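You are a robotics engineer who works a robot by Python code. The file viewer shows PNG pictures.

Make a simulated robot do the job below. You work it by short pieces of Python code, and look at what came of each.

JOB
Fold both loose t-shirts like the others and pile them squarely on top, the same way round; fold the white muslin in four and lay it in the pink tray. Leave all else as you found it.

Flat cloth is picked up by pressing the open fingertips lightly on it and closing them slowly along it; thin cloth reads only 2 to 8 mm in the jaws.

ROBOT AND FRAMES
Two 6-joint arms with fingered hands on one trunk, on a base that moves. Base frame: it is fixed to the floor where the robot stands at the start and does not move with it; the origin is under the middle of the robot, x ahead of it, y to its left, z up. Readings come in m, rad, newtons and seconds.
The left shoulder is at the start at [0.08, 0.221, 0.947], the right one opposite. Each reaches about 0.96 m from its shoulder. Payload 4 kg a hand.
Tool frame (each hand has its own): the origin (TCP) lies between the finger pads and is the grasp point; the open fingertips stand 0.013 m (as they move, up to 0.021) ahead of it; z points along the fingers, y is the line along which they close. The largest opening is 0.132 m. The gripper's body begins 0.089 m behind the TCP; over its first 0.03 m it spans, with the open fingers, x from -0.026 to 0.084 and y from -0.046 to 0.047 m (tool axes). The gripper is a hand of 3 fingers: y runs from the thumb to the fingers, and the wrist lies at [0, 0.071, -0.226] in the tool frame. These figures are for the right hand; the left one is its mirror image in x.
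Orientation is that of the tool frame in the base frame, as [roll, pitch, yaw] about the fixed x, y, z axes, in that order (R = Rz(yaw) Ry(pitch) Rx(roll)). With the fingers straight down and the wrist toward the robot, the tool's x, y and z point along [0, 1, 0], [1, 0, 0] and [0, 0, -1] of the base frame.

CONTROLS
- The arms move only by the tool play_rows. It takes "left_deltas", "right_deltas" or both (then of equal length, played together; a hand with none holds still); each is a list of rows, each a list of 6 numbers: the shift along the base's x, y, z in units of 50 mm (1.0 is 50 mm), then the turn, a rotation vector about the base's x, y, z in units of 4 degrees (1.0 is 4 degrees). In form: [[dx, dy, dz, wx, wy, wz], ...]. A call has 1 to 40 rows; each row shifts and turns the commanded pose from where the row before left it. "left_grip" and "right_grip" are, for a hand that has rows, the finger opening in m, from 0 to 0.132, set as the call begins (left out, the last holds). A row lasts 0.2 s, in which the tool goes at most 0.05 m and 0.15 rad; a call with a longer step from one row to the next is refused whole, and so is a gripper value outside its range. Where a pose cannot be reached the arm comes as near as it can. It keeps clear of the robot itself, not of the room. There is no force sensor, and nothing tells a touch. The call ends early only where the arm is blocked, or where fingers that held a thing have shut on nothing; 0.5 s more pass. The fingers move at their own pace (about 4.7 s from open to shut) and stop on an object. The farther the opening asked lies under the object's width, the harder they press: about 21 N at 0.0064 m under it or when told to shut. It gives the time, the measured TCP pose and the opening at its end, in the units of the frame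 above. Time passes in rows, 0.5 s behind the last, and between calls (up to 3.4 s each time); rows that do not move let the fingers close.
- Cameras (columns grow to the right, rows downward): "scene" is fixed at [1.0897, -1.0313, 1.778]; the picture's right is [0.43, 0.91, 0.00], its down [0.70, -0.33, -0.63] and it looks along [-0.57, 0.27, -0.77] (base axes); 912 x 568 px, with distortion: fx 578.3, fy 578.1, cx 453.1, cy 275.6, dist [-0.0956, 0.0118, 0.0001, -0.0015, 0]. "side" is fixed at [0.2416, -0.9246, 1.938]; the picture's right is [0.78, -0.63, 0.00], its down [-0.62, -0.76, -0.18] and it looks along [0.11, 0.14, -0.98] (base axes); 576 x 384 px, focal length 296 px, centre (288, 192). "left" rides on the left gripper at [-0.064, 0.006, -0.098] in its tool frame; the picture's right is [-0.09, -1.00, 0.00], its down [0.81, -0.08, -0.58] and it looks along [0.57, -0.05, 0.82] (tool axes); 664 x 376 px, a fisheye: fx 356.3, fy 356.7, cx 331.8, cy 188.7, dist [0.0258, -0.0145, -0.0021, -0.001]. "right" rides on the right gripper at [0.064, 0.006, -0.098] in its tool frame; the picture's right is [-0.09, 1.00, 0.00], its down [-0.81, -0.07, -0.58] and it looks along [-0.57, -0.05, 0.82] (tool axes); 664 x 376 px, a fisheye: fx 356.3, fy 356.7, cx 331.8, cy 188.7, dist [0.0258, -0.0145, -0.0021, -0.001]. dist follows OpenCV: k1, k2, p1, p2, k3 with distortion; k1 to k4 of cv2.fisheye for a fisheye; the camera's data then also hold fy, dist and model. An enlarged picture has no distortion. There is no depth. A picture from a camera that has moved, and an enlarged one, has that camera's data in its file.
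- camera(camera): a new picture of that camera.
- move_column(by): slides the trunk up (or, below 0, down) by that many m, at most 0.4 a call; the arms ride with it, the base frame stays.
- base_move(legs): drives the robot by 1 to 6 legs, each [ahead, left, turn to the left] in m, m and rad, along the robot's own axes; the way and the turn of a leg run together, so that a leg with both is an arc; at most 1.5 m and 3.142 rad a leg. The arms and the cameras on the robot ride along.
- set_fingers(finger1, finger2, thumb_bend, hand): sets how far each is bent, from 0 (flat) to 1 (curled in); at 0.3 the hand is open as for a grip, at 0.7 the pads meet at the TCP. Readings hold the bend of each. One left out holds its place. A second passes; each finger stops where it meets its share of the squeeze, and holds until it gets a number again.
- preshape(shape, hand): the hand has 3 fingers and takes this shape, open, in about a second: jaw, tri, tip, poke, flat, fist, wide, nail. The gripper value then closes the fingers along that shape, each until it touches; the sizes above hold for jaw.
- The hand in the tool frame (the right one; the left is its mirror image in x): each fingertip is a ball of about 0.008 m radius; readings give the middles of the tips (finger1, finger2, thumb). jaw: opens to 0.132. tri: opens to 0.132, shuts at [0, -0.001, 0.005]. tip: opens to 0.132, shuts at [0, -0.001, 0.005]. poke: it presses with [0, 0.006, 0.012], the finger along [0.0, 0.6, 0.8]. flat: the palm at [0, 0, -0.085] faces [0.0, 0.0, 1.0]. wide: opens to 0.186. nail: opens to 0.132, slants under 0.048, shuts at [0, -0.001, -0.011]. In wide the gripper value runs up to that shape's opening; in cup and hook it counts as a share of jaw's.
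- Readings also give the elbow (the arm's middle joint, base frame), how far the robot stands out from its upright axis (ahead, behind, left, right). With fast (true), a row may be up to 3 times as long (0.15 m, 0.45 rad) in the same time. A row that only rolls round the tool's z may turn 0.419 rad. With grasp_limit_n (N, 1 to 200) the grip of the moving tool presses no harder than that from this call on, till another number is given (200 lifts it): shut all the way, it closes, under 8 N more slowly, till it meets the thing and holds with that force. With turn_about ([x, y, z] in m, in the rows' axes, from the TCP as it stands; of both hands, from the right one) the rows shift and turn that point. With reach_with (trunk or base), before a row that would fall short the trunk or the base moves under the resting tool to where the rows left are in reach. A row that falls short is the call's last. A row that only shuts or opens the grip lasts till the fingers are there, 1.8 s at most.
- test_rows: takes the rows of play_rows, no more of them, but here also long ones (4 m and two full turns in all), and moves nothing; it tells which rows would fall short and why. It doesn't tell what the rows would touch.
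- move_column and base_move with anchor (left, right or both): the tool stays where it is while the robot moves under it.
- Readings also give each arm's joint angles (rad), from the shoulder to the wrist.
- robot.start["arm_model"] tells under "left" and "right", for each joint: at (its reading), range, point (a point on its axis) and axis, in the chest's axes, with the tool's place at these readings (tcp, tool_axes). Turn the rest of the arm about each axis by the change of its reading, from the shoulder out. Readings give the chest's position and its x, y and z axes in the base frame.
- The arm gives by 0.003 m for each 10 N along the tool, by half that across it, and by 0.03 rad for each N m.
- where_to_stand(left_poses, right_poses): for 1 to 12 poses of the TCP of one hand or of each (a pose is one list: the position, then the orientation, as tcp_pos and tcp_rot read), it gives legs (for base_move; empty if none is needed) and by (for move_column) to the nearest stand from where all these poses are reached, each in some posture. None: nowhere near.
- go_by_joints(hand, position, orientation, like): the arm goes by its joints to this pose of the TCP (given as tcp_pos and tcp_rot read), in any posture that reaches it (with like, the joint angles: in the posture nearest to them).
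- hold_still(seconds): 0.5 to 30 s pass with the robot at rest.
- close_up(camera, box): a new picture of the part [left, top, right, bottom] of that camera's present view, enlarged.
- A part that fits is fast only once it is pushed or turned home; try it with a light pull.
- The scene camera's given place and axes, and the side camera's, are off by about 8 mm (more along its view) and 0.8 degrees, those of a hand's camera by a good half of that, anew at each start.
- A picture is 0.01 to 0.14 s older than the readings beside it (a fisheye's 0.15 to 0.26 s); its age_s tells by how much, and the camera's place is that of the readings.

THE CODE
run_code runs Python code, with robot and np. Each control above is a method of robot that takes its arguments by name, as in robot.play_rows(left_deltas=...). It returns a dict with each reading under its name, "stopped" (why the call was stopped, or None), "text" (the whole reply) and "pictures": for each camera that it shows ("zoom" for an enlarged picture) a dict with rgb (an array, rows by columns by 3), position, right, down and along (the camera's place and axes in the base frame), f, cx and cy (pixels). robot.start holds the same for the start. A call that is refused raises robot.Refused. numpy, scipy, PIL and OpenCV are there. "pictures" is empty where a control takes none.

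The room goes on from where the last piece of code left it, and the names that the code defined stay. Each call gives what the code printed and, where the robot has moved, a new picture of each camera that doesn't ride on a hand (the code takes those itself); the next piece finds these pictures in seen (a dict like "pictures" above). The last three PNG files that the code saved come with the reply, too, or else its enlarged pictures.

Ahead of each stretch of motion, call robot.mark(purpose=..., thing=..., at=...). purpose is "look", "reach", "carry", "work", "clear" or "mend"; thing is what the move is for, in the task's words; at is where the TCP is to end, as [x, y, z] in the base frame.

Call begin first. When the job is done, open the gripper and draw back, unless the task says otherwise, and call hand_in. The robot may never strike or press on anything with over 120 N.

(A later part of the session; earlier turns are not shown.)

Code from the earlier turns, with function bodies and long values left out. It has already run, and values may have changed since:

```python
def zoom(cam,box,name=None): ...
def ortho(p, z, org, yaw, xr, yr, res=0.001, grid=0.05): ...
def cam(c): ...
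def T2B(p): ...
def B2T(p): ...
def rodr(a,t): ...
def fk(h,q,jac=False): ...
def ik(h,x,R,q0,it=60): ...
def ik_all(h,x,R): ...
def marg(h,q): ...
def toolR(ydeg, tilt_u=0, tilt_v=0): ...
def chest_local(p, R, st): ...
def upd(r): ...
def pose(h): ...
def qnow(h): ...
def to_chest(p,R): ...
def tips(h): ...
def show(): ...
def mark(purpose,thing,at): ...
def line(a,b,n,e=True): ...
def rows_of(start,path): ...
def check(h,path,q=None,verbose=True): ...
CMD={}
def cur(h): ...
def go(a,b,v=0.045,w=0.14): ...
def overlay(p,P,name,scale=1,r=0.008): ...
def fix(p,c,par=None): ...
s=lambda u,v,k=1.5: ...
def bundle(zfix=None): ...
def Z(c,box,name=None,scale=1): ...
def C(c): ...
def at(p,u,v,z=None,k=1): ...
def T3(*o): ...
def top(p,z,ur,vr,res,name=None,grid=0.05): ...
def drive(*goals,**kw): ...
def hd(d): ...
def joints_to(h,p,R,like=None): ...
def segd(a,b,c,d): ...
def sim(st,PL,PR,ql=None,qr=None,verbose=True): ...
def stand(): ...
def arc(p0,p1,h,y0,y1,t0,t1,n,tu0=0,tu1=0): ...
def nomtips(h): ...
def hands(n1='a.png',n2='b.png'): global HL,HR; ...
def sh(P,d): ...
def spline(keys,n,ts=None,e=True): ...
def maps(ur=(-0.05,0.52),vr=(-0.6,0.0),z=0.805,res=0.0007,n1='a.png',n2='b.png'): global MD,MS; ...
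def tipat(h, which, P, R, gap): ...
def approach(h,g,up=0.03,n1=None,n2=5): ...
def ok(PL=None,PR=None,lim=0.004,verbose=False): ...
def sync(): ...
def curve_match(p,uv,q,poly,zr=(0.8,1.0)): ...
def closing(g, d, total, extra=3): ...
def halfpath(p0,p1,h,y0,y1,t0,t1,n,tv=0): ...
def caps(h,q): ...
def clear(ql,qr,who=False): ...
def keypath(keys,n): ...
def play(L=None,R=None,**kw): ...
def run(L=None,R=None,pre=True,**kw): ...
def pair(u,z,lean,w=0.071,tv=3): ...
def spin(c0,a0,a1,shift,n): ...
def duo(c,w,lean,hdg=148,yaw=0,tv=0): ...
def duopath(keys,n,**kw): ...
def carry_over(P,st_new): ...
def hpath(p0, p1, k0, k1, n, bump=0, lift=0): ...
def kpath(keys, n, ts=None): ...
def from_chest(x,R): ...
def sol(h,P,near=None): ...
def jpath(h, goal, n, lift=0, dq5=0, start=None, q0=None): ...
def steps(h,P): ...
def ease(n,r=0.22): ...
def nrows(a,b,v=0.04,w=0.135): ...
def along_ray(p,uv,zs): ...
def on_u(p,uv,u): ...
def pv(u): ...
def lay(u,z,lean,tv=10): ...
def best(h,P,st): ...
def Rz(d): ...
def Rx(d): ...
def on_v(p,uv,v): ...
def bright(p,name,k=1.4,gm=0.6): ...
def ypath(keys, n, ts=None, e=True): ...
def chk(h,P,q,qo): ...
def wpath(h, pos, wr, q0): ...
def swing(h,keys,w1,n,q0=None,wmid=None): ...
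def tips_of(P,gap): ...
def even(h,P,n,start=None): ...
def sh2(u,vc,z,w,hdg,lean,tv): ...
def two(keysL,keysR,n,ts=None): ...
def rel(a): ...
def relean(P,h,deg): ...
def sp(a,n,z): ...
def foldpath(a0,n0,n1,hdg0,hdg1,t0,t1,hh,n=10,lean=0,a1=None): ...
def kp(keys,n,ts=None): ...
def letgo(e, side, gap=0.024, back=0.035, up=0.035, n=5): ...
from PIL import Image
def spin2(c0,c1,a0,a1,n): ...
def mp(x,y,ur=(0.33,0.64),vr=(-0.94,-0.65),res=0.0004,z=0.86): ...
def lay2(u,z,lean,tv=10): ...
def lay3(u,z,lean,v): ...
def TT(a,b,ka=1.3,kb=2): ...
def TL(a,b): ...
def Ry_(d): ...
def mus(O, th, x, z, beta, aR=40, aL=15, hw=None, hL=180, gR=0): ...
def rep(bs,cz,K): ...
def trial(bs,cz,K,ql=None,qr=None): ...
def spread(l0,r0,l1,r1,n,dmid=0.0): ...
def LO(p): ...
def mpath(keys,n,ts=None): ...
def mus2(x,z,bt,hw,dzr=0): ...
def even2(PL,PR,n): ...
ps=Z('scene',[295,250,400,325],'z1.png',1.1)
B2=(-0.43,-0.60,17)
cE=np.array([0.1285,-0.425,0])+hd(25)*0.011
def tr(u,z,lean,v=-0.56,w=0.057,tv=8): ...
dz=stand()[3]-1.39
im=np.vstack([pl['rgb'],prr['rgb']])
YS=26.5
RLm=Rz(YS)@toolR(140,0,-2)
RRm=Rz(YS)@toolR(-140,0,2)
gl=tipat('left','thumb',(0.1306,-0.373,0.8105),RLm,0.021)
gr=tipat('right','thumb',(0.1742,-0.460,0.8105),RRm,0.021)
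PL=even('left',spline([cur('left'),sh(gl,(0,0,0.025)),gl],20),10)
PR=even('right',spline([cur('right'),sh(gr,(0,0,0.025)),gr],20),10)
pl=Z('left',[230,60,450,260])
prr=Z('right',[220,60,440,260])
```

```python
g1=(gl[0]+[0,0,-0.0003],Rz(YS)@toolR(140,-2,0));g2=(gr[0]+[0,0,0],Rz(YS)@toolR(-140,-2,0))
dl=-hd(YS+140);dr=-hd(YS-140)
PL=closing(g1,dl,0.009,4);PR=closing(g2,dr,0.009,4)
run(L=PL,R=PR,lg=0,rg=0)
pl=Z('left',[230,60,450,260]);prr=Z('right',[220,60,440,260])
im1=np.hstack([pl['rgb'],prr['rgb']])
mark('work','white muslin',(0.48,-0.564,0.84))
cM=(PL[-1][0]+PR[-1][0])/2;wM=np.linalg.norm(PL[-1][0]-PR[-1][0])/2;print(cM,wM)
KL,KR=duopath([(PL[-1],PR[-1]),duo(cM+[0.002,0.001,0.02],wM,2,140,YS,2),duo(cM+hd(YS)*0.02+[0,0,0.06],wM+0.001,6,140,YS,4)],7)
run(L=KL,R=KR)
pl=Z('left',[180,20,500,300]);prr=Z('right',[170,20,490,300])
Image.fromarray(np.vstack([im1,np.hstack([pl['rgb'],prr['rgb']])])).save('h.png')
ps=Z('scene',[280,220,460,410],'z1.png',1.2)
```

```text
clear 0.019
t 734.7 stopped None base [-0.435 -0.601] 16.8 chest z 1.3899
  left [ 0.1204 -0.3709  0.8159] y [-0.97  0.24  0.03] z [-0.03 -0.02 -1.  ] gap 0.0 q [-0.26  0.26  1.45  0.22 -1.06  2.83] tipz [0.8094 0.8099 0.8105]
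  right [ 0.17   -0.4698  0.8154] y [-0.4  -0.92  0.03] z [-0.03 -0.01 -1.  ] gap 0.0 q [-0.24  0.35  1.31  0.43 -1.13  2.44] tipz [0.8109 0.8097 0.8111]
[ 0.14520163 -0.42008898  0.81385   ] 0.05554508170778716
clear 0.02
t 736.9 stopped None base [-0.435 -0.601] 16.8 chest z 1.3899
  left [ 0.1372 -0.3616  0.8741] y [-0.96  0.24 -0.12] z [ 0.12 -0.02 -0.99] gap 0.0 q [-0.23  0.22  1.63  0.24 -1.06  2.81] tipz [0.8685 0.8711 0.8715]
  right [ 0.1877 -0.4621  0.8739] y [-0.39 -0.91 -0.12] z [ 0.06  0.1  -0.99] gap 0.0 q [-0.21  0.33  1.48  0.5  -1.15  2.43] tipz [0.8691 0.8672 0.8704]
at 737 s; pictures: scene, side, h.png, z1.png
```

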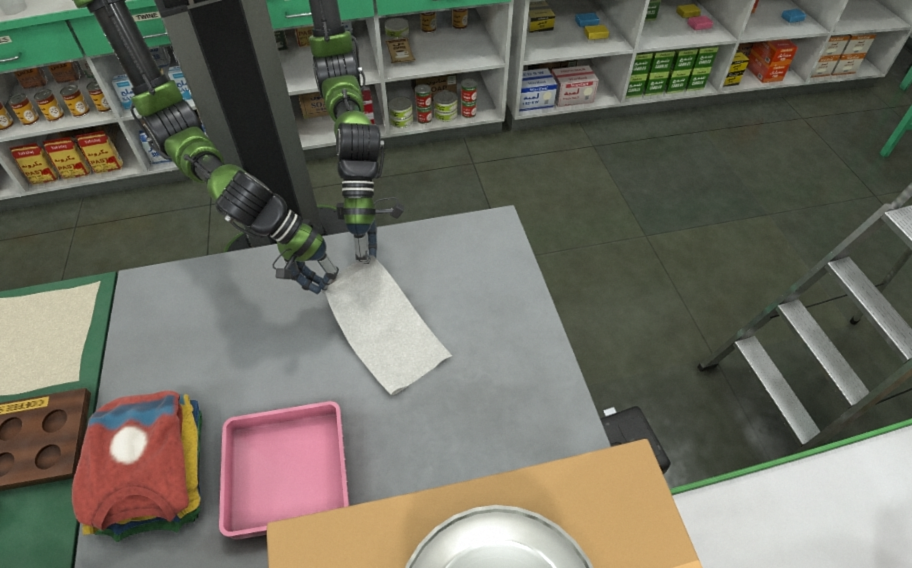

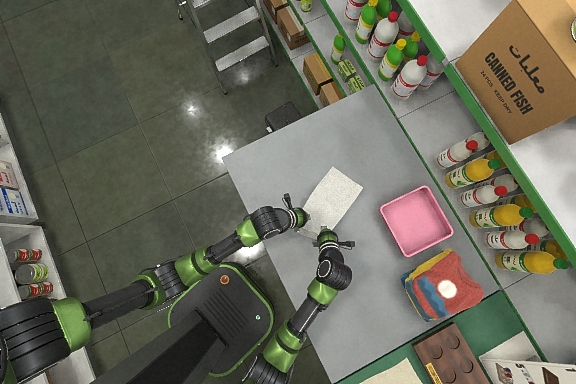

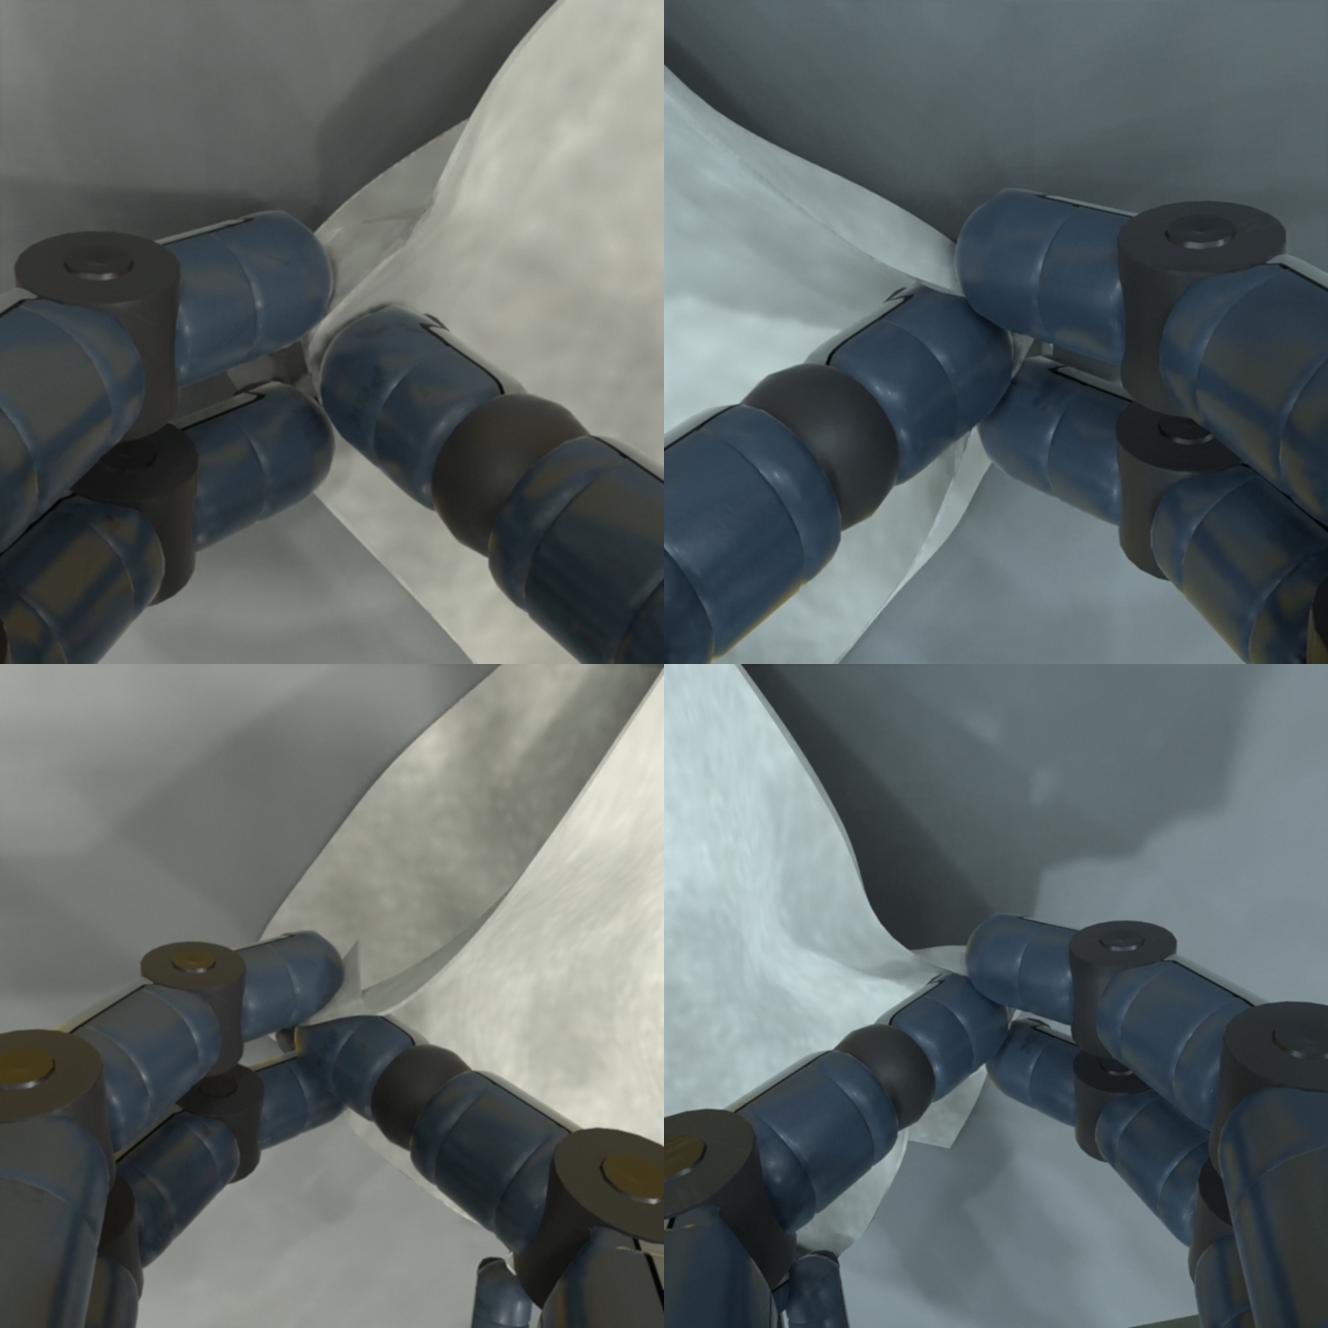

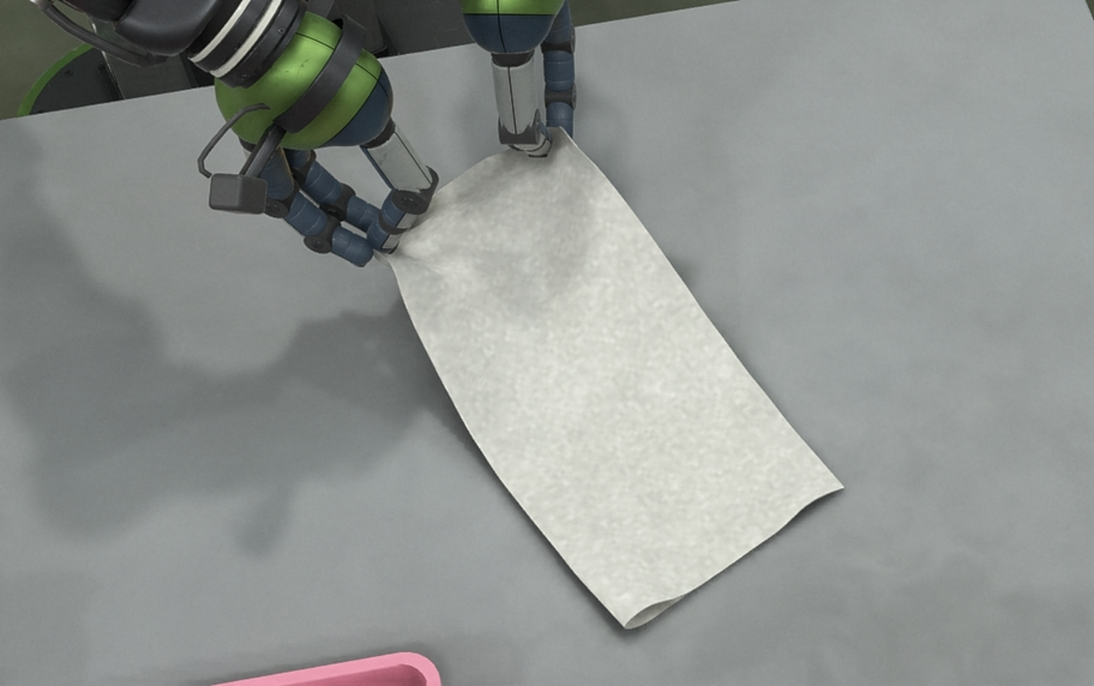

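```python
print('bottom corner',at(prr,288,483,0.801),at(prr,243,476,0.801))
print('bottom free edge',at(pl,265,262,0.801),at(pl,370,115,0.801),at(pl,495,3,0.801))
print('top corner',along_ray if False else '',np.round(pose('left')[0],4))
pl2=C('left');pr2=C('right')
im=np.vstack([pl2['rgb'],pr2['rgb']]);Image.fromarray(im).resize((1328,1504),Image.LANCZOS).save('h.png')
```

```text
bottom corner [ 0.1135 -0.3915  0.801 ] [ 0.1229 -0.3777  0.801 ]
bottom free edge [ 0.1294 -0.3681  0.801 ] [ 0.1632 -0.3346  0.801 ] [ 0.1953 -0.3153  0.801 ]
top corner  [ 0.1372 -0.3616  0.8741]
at 737 s; pictures: h.png
```

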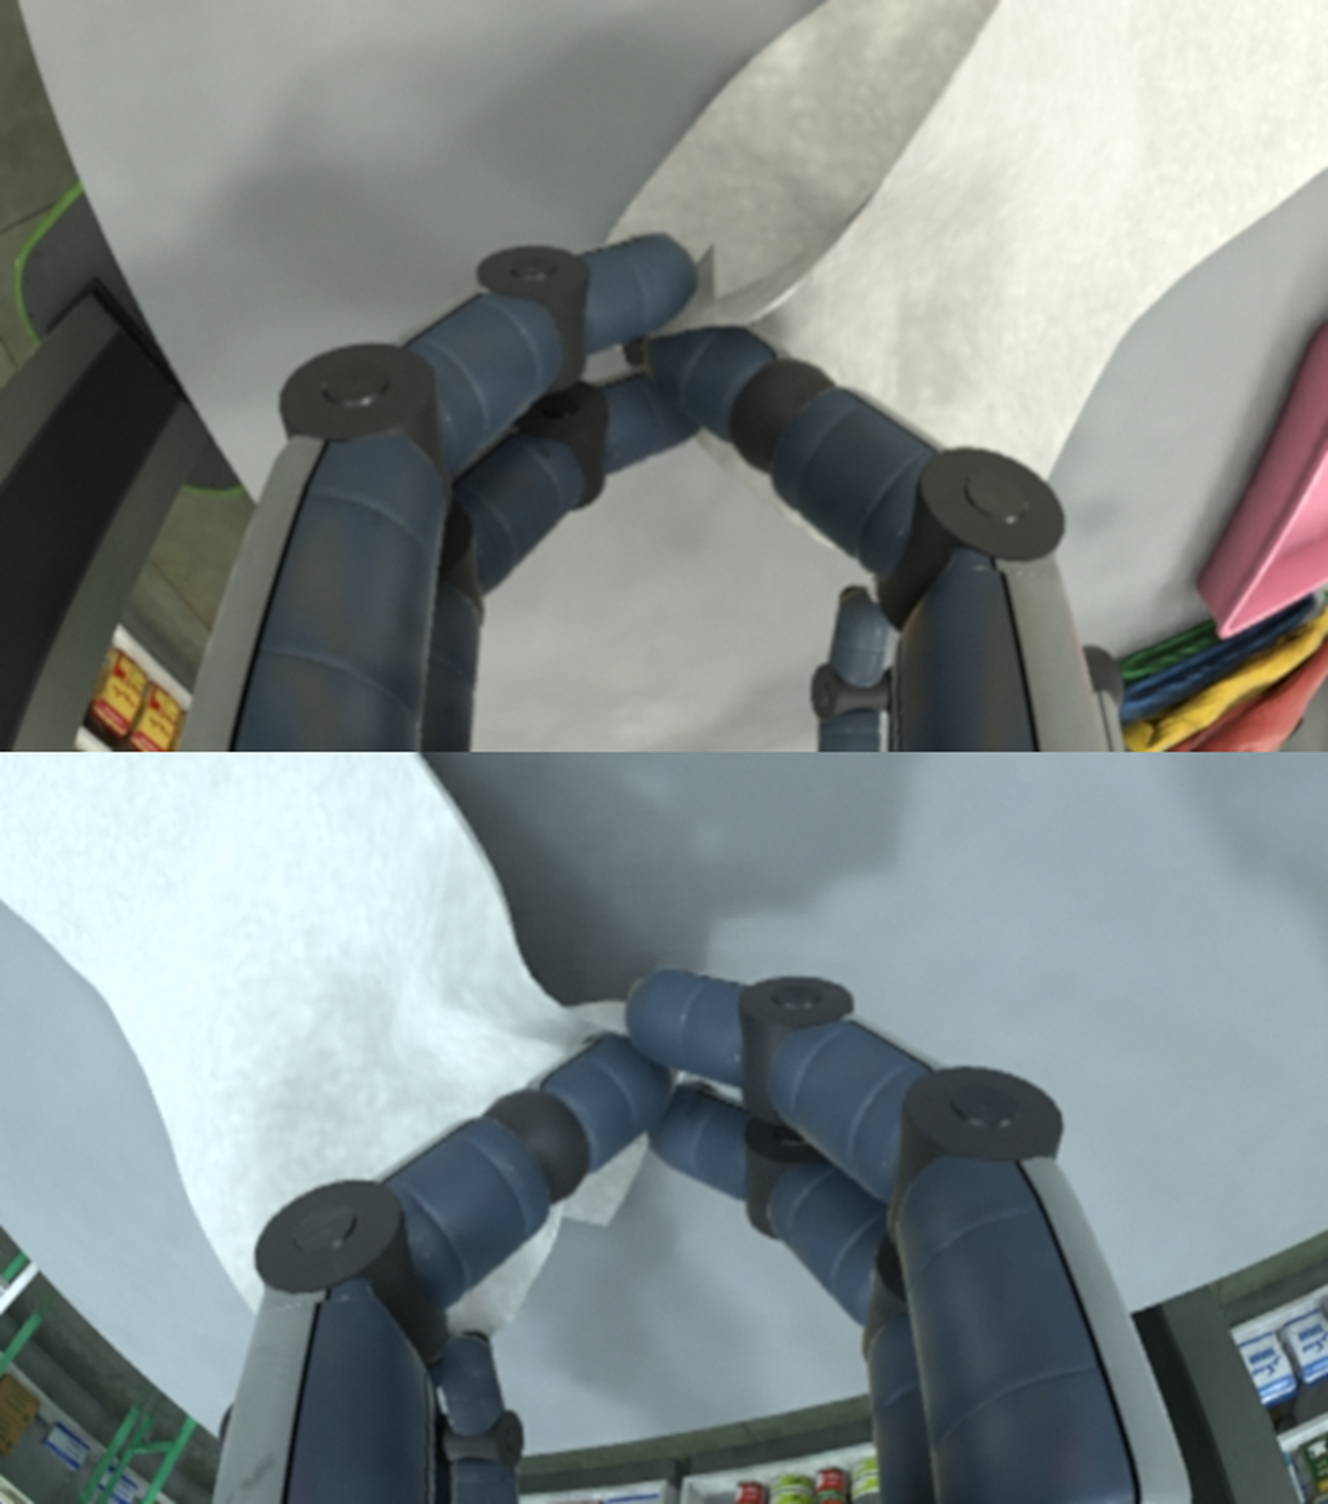

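```python
mark('mend','white muslin',(0.121,-0.372,0.8145))
eL=(np.array([0.120,-0.3695,0.836]),Rz(YS)@toolR(142,2,-2));eR=(np.array([0.168,-0.471,0.818]),Rz(YS)@toolR(-138,2,10))
PL=line(cur('left'),eL,8);PR=line(cur('right'),eR,8)
run(L=PL,R=PR)
pl=Z('left',[180,20,500,300]);prr=Z('right',[170,20,490,300])
Image.fromarray(np.hstack([pl['rgb'],prr['rgb']])).save('h.png')
pd=Z('side',[280,195,350,255],'z2.png',1.8)
```

```text
t 739.0 stopped None base [-0.435 -0.601] 16.8 chest z 1.3899
  left [ 0.1195 -0.3704  0.8354] y [-0.98  0.2  -0.05] z [ 0.04 -0.02 -1.  ] gap 0.0 q [-0.26  0.21  1.56  0.2  -1.04  2.87] tipz [0.8299 0.8327 0.8324]
  right [ 0.1682 -0.4709  0.8179] y [-0.37 -0.92 -0.14] z [-0.04  0.17 -0.98] gap 0.0 q [-0.17  0.3   1.35  0.67 -1.1   2.3 ] tipz [0.8116 0.8127 0.8145]
at 739 s; pictures: scene, side, h.png, z2.png
```

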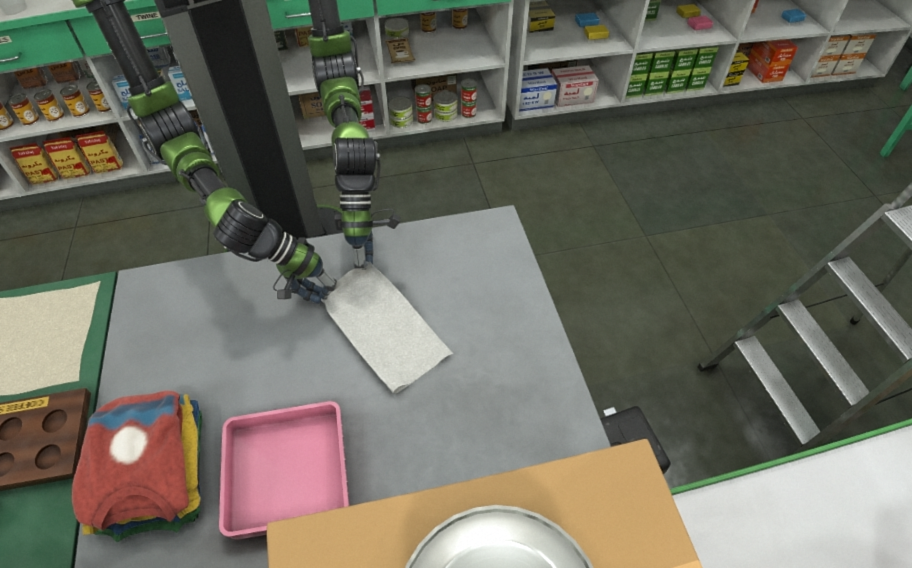

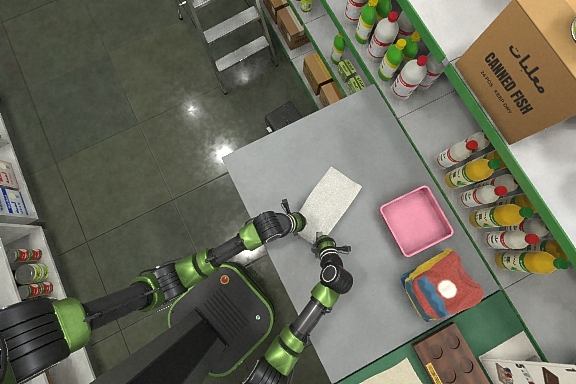

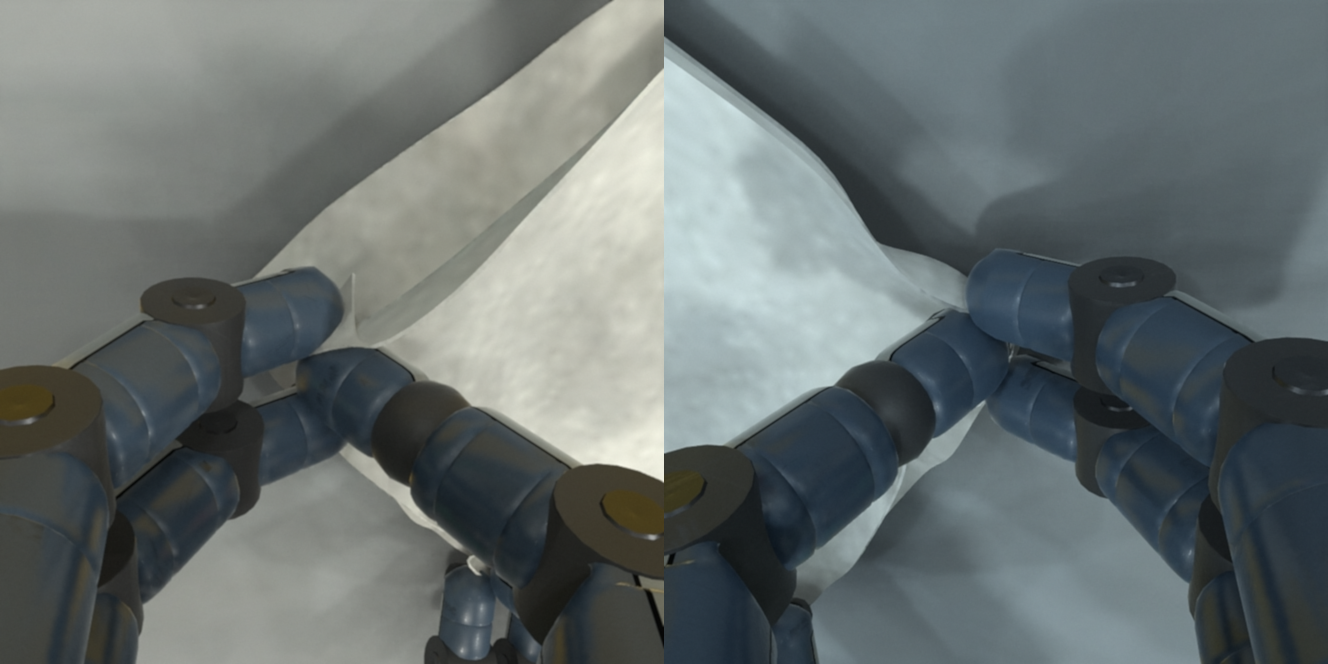

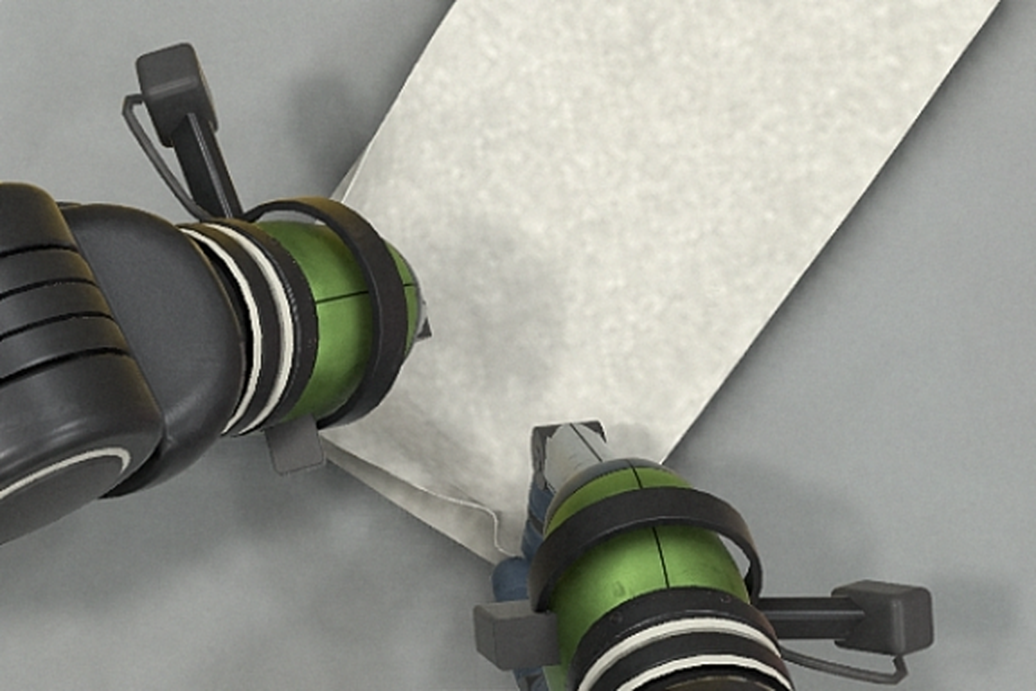

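```python
F=np.array([at(pl,*p,0.8015)[:2] for p in ((258,272),(320,215),(400,152),(480,95),(610,2))]);print(F)
N=np.array([at(pd,325,458,0.8015,1.8)[:2],at(pd,400,508,0.8015,1.8)[:2],at(pd,490,560,0.8015,1.8)[:2],at(pl,345,455,0.8015)[:2],at(pl,405,510,0.8015)[:2]]);print(N)
print('between fingers',at(pl,258,385,0.8015),at(pl,285,385,0.8015))
print('top edge',at(pd,372,140,0.806,1.8),at(pd,455,2,0.804,1.8),'fold',at(pd,665,460,0.808,1.8),at(pd,1000,2,0.805,1.8))
```

```text
[[ 0.1077 -0.363 ]
 [ 0.1228 -0.352 ]
 [ 0.1401 -0.3414]
 [ 0.1558 -0.3328]
 [ 0.1785 -0.3203]]
[[ 0.1158 -0.4085]
 [ 0.1303 -0.4342]
 [ 0.1488 -0.4626]
 [ 0.1222 -0.4194]
 [ 0.1378 -0.4434]]
between fingers [ 0.1026 -0.3931  0.8015] [ 0.1093 -0.3941  0.8015]
top edge [ 0.1781 -0.3221  0.806 ] [ 0.2249 -0.2931  0.804 ] fold [ 0.2147 -0.4599  0.808 ] [ 0.3882 -0.3768  0.805 ]
at 739 s; pictures: none, as the robot has not moved
```

```python
RLn=toolR(169)
a=cur('left')
d=(np.array([0.112,-0.373,0.8185]),RLn)
P1=line(a,d,4)
run(L=P1,quiet=True)
y=d[1][:,1]
P2=[sh(d,y*min(0.010,0.003*(i+1))+[0,0,0.0005*(i+1)]) for i in range(4)]
m=P2[-1]
P2+=line(m,sh(m,(0.002,0,0.016)),3)
eR2=(np.array([0.168,-0.471,0.819]),Rz(YS)@toolR(-136,2,15))
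PR=line(cur('right'),eR2,7)
run(L=P2,R=PR,lg=0.025)
pl=Z('left',[180,20,500,300],'h.png',1.4)
print(ok([(np.array([0.134,-0.384,0.8135]),RLn)],[eR2],verbose=True))
```

```text
t 741.9 stopped None base [-0.435 -0.601] 16.8 chest z 1.3899
  left [ 0.1031 -0.3709  0.8361] y [-0.98  0.19  0.  ] z [-0. -0. -1.] gap 0.0248 q [-0.27  0.19  1.59  0.16 -1.1   2.91] tipz [0.8306 0.8305 0.8325]
  right [ 0.1676 -0.4716  0.8185] y [-0.34 -0.92 -0.2 ] z [-0.09  0.25 -0.97] gap 0.0 q [-0.12  0.31  1.31  0.8  -1.13  2.22] tipz [0.8113 0.814  0.8156]
left [-0.3   0.28  1.4   0.14 -1.    2.92] [-0.3   0.28  1.4   0.14 -1.    2.92]
right [-0.12  0.32  1.3   0.8  -1.13  2.21] [-0.12  0.32  1.3   0.8  -1.13  2.21]
clear 0.027
True
at 742 s; pictures: scene, side, h.png
```

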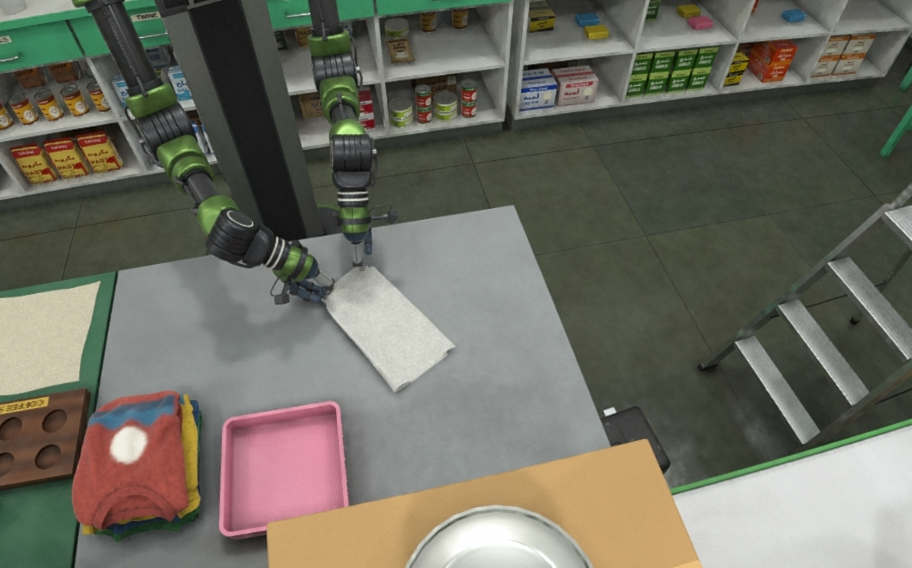

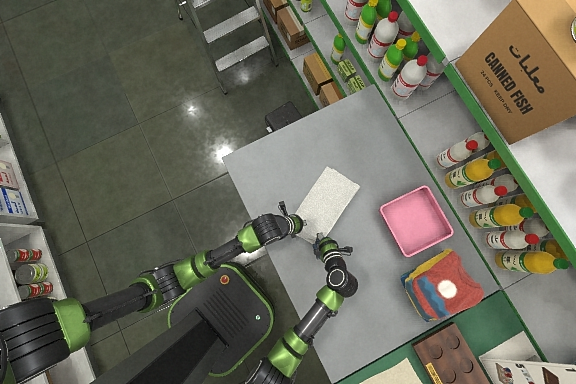

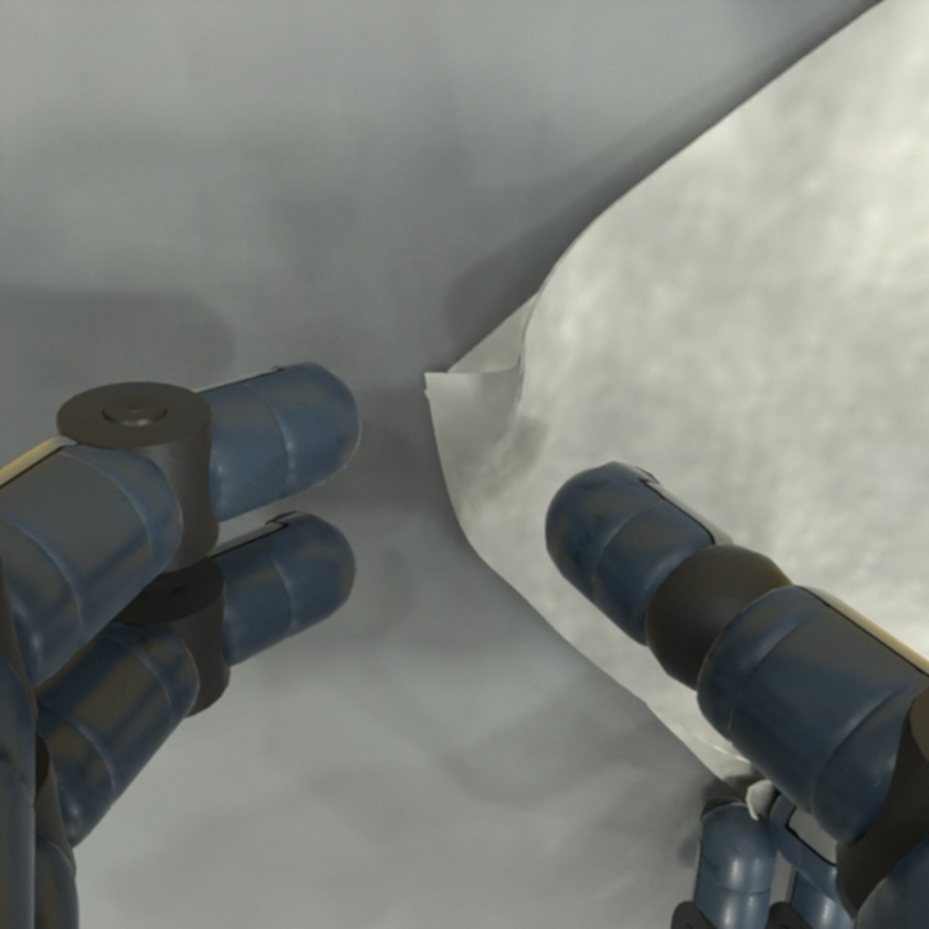

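```python
Cb=at(pl,425,390,0.8015,1.4);print(Cb,at(pl,425,373,0.808,1.4))
print([at(pl,*p,0.802,1.4) for p in ((540,290),(470,545),(560,635),(645,700))])
```

```text
[ 0.0996 -0.3662  0.8015] [ 0.1003 -0.3604  0.808 ]
[array([ 0.1185, -0.3516,  0.802 ]), array([ 0.1043, -0.3967,  0.802 ]), array([ 0.1199, -0.4194,  0.802 ]), array([ 0.1367, -0.4384,  0.802 ])]
at 742 s; pictures: none, as the robot has not moved
```

```python
g=(np.array([0.1362,-0.3762,0.8135]),toolR(169,-1.5,0))
P=spline([cur('left'),sh(g,(-0.003,0.0005,0.018)),g],7)
run(L=P)
print(np.round(tips('left'),4))
pl=Z('left',[230,60,450,260]);ia=pl['rgb']
P=closing(g,-hd(169),0.004,7)
run(L=P,lg=0)
pl=Z('left',[230,60,450,260]);ib=pl['rgb']
l=cur('left');r_=cur('right')
l2=(l[0]+hd(28)*0.008+[0,0,0.04],Rz(YS)@toolR(138,4,-5));r2=(r_[0]+hd(28)*0.018+[0,0,0.035],Rz(YS)@toolR(-138,4,10))
run(L=line(l,l2,6),R=line(r_,r2,6))
pl=Z('left',[180,20,500,300]);prr=Z('right',[170,20,490,300])
Image.fromarray(np.vstack([np.hstack([ia,ib]),np.hstack([pl['rgb'],prr['rgb']])])).save('h.png')
```

```text
t 748.2 stopped None base [-0.435 -0.601] 16.8 chest z 1.39
  left [ 0.1361 -0.3762  0.8156] y [-0.98  0.19  0.02] z [-0.02  0.   -1.  ] gap 0.0255 q [-0.28  0.3   1.39  0.15 -1.03  2.91] tipz [0.8105 0.8104 0.8114]
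  right [ 0.1674 -0.4716  0.819 ] y [-0.34 -0.92 -0.2 ] z [-0.08  0.25 -0.97] gap 0.0 q [-0.12  0.31  1.31  0.8  -1.13  2.22] tipz [0.8119 0.8144 0.8161]
[[ 0.119  -0.3603  0.8105]
 [ 0.1136 -0.3843  0.8104]
 [ 0.1581 -0.3805  0.8114]]
t 751.0 stopped None base [-0.435 -0.601] 16.8 chest z 1.3899
  left [ 0.1396 -0.3773  0.816 ] y [-0.98  0.19  0.02] z [-0.02  0.   -1.  ] gap 0.0 q [-0.28  0.3   1.38  0.15 -1.02  2.91] tipz [0.8112 0.8111 0.8122]
  right [ 0.1676 -0.4714  0.8192] y [-0.34 -0.92 -0.2 ] z [-0.08  0.25 -0.97] gap 0.0 q [-0.12  0.31  1.31  0.8  -1.13  2.22] tipz [0.8121 0.8146 0.8163]
clear 0.027
t 753.4 stopped None base [-0.435 -0.601] 16.8 chest z 1.3899
  left [ 0.1467 -0.3731  0.853 ] y [-0.96  0.26 -0.11] z [ 0.1  -0.05 -0.99] gap 0.0 q [-0.24  0.26  1.53  0.29 -1.02  2.78] tipz [0.8473 0.8476 0.8498]
  right [ 0.184  -0.4631  0.8534] y [-0.37 -0.91 -0.17] z [-0.01  0.19 -0.98] gap 0.0 q [-0.17  0.33  1.4   0.65 -1.14  2.34] tipz [0.8473 0.8478 0.8502]
at 754 s; pictures: scene, side, h.png
```

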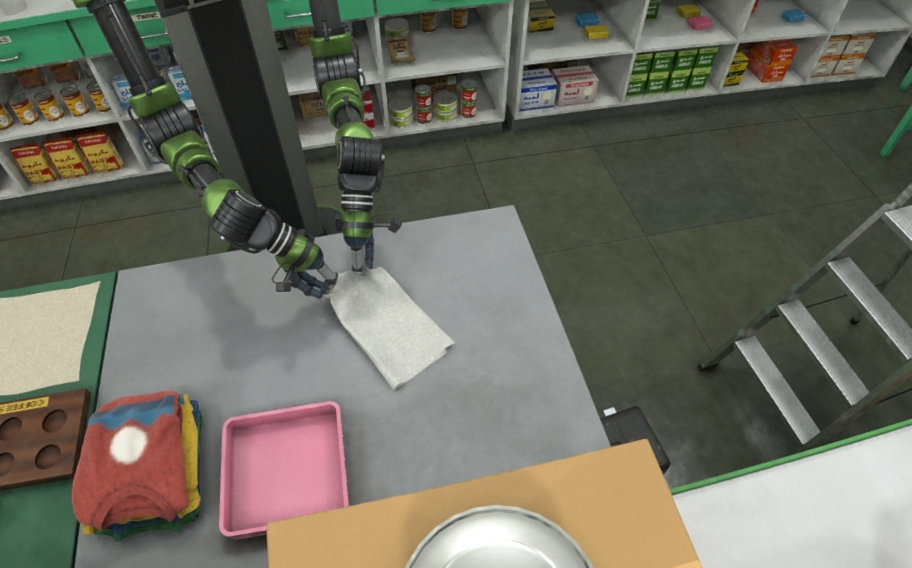

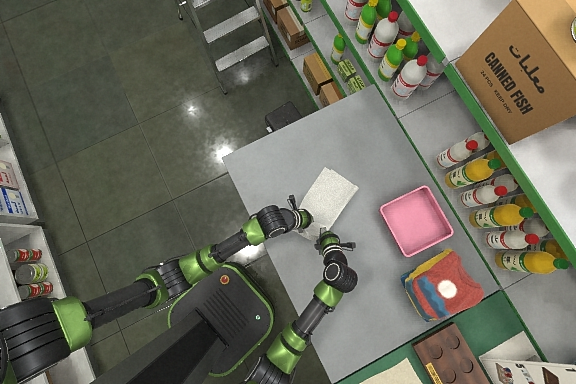

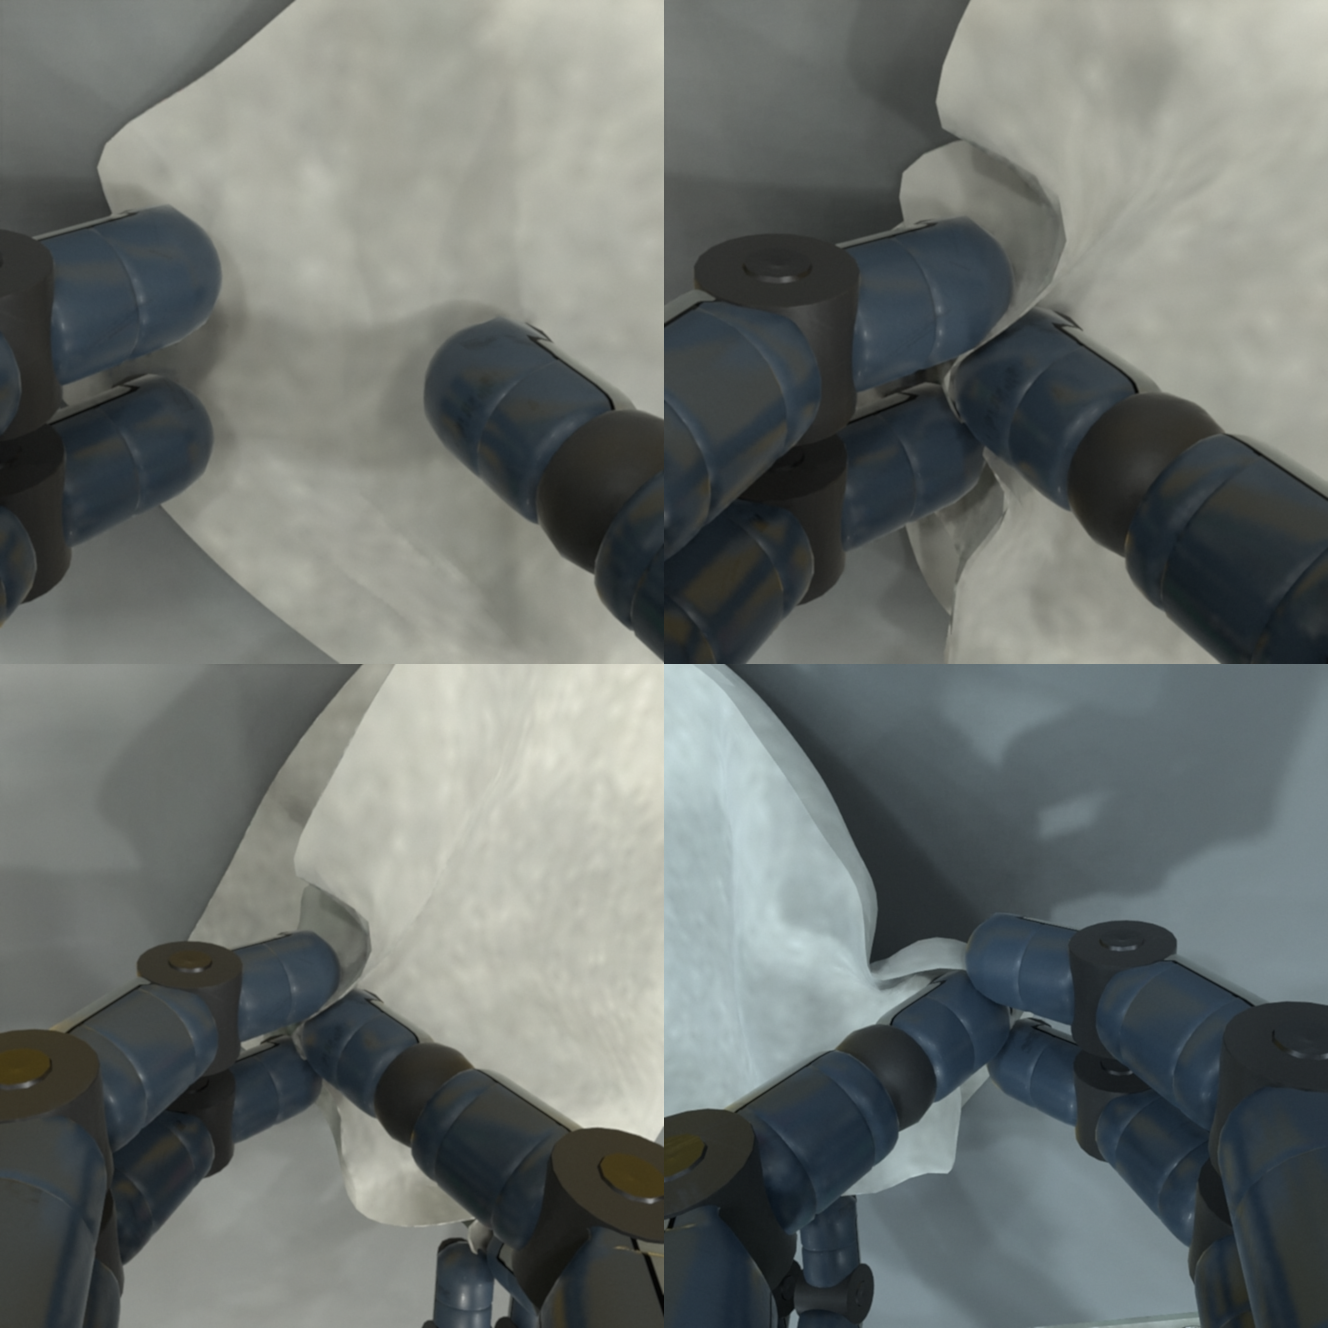

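```python
pd=Z('side',[280,195,350,255],'z2.png',1.8)
ps=Z('scene',[300,245,420,345],'z1.png',1.2)
pl2=C('left');pr2=C('right')
im=np.vstack([pl2['rgb'],pr2['rgb']]);Image.fromarray(im).resize((1328,1504),Image.LANCZOS).save('h.png')
print([at(pl,*p,0.8015) for p in ((190,276),(260,140),(358,2))])
```

```text
[array([ 0.1192, -0.3712,  0.8015]), array([ 0.1436, -0.3432,  0.8015]), array([ 0.1686, -0.3215,  0.8015])]
at 759 s; pictures: z2.png, z1.png, h.png
```

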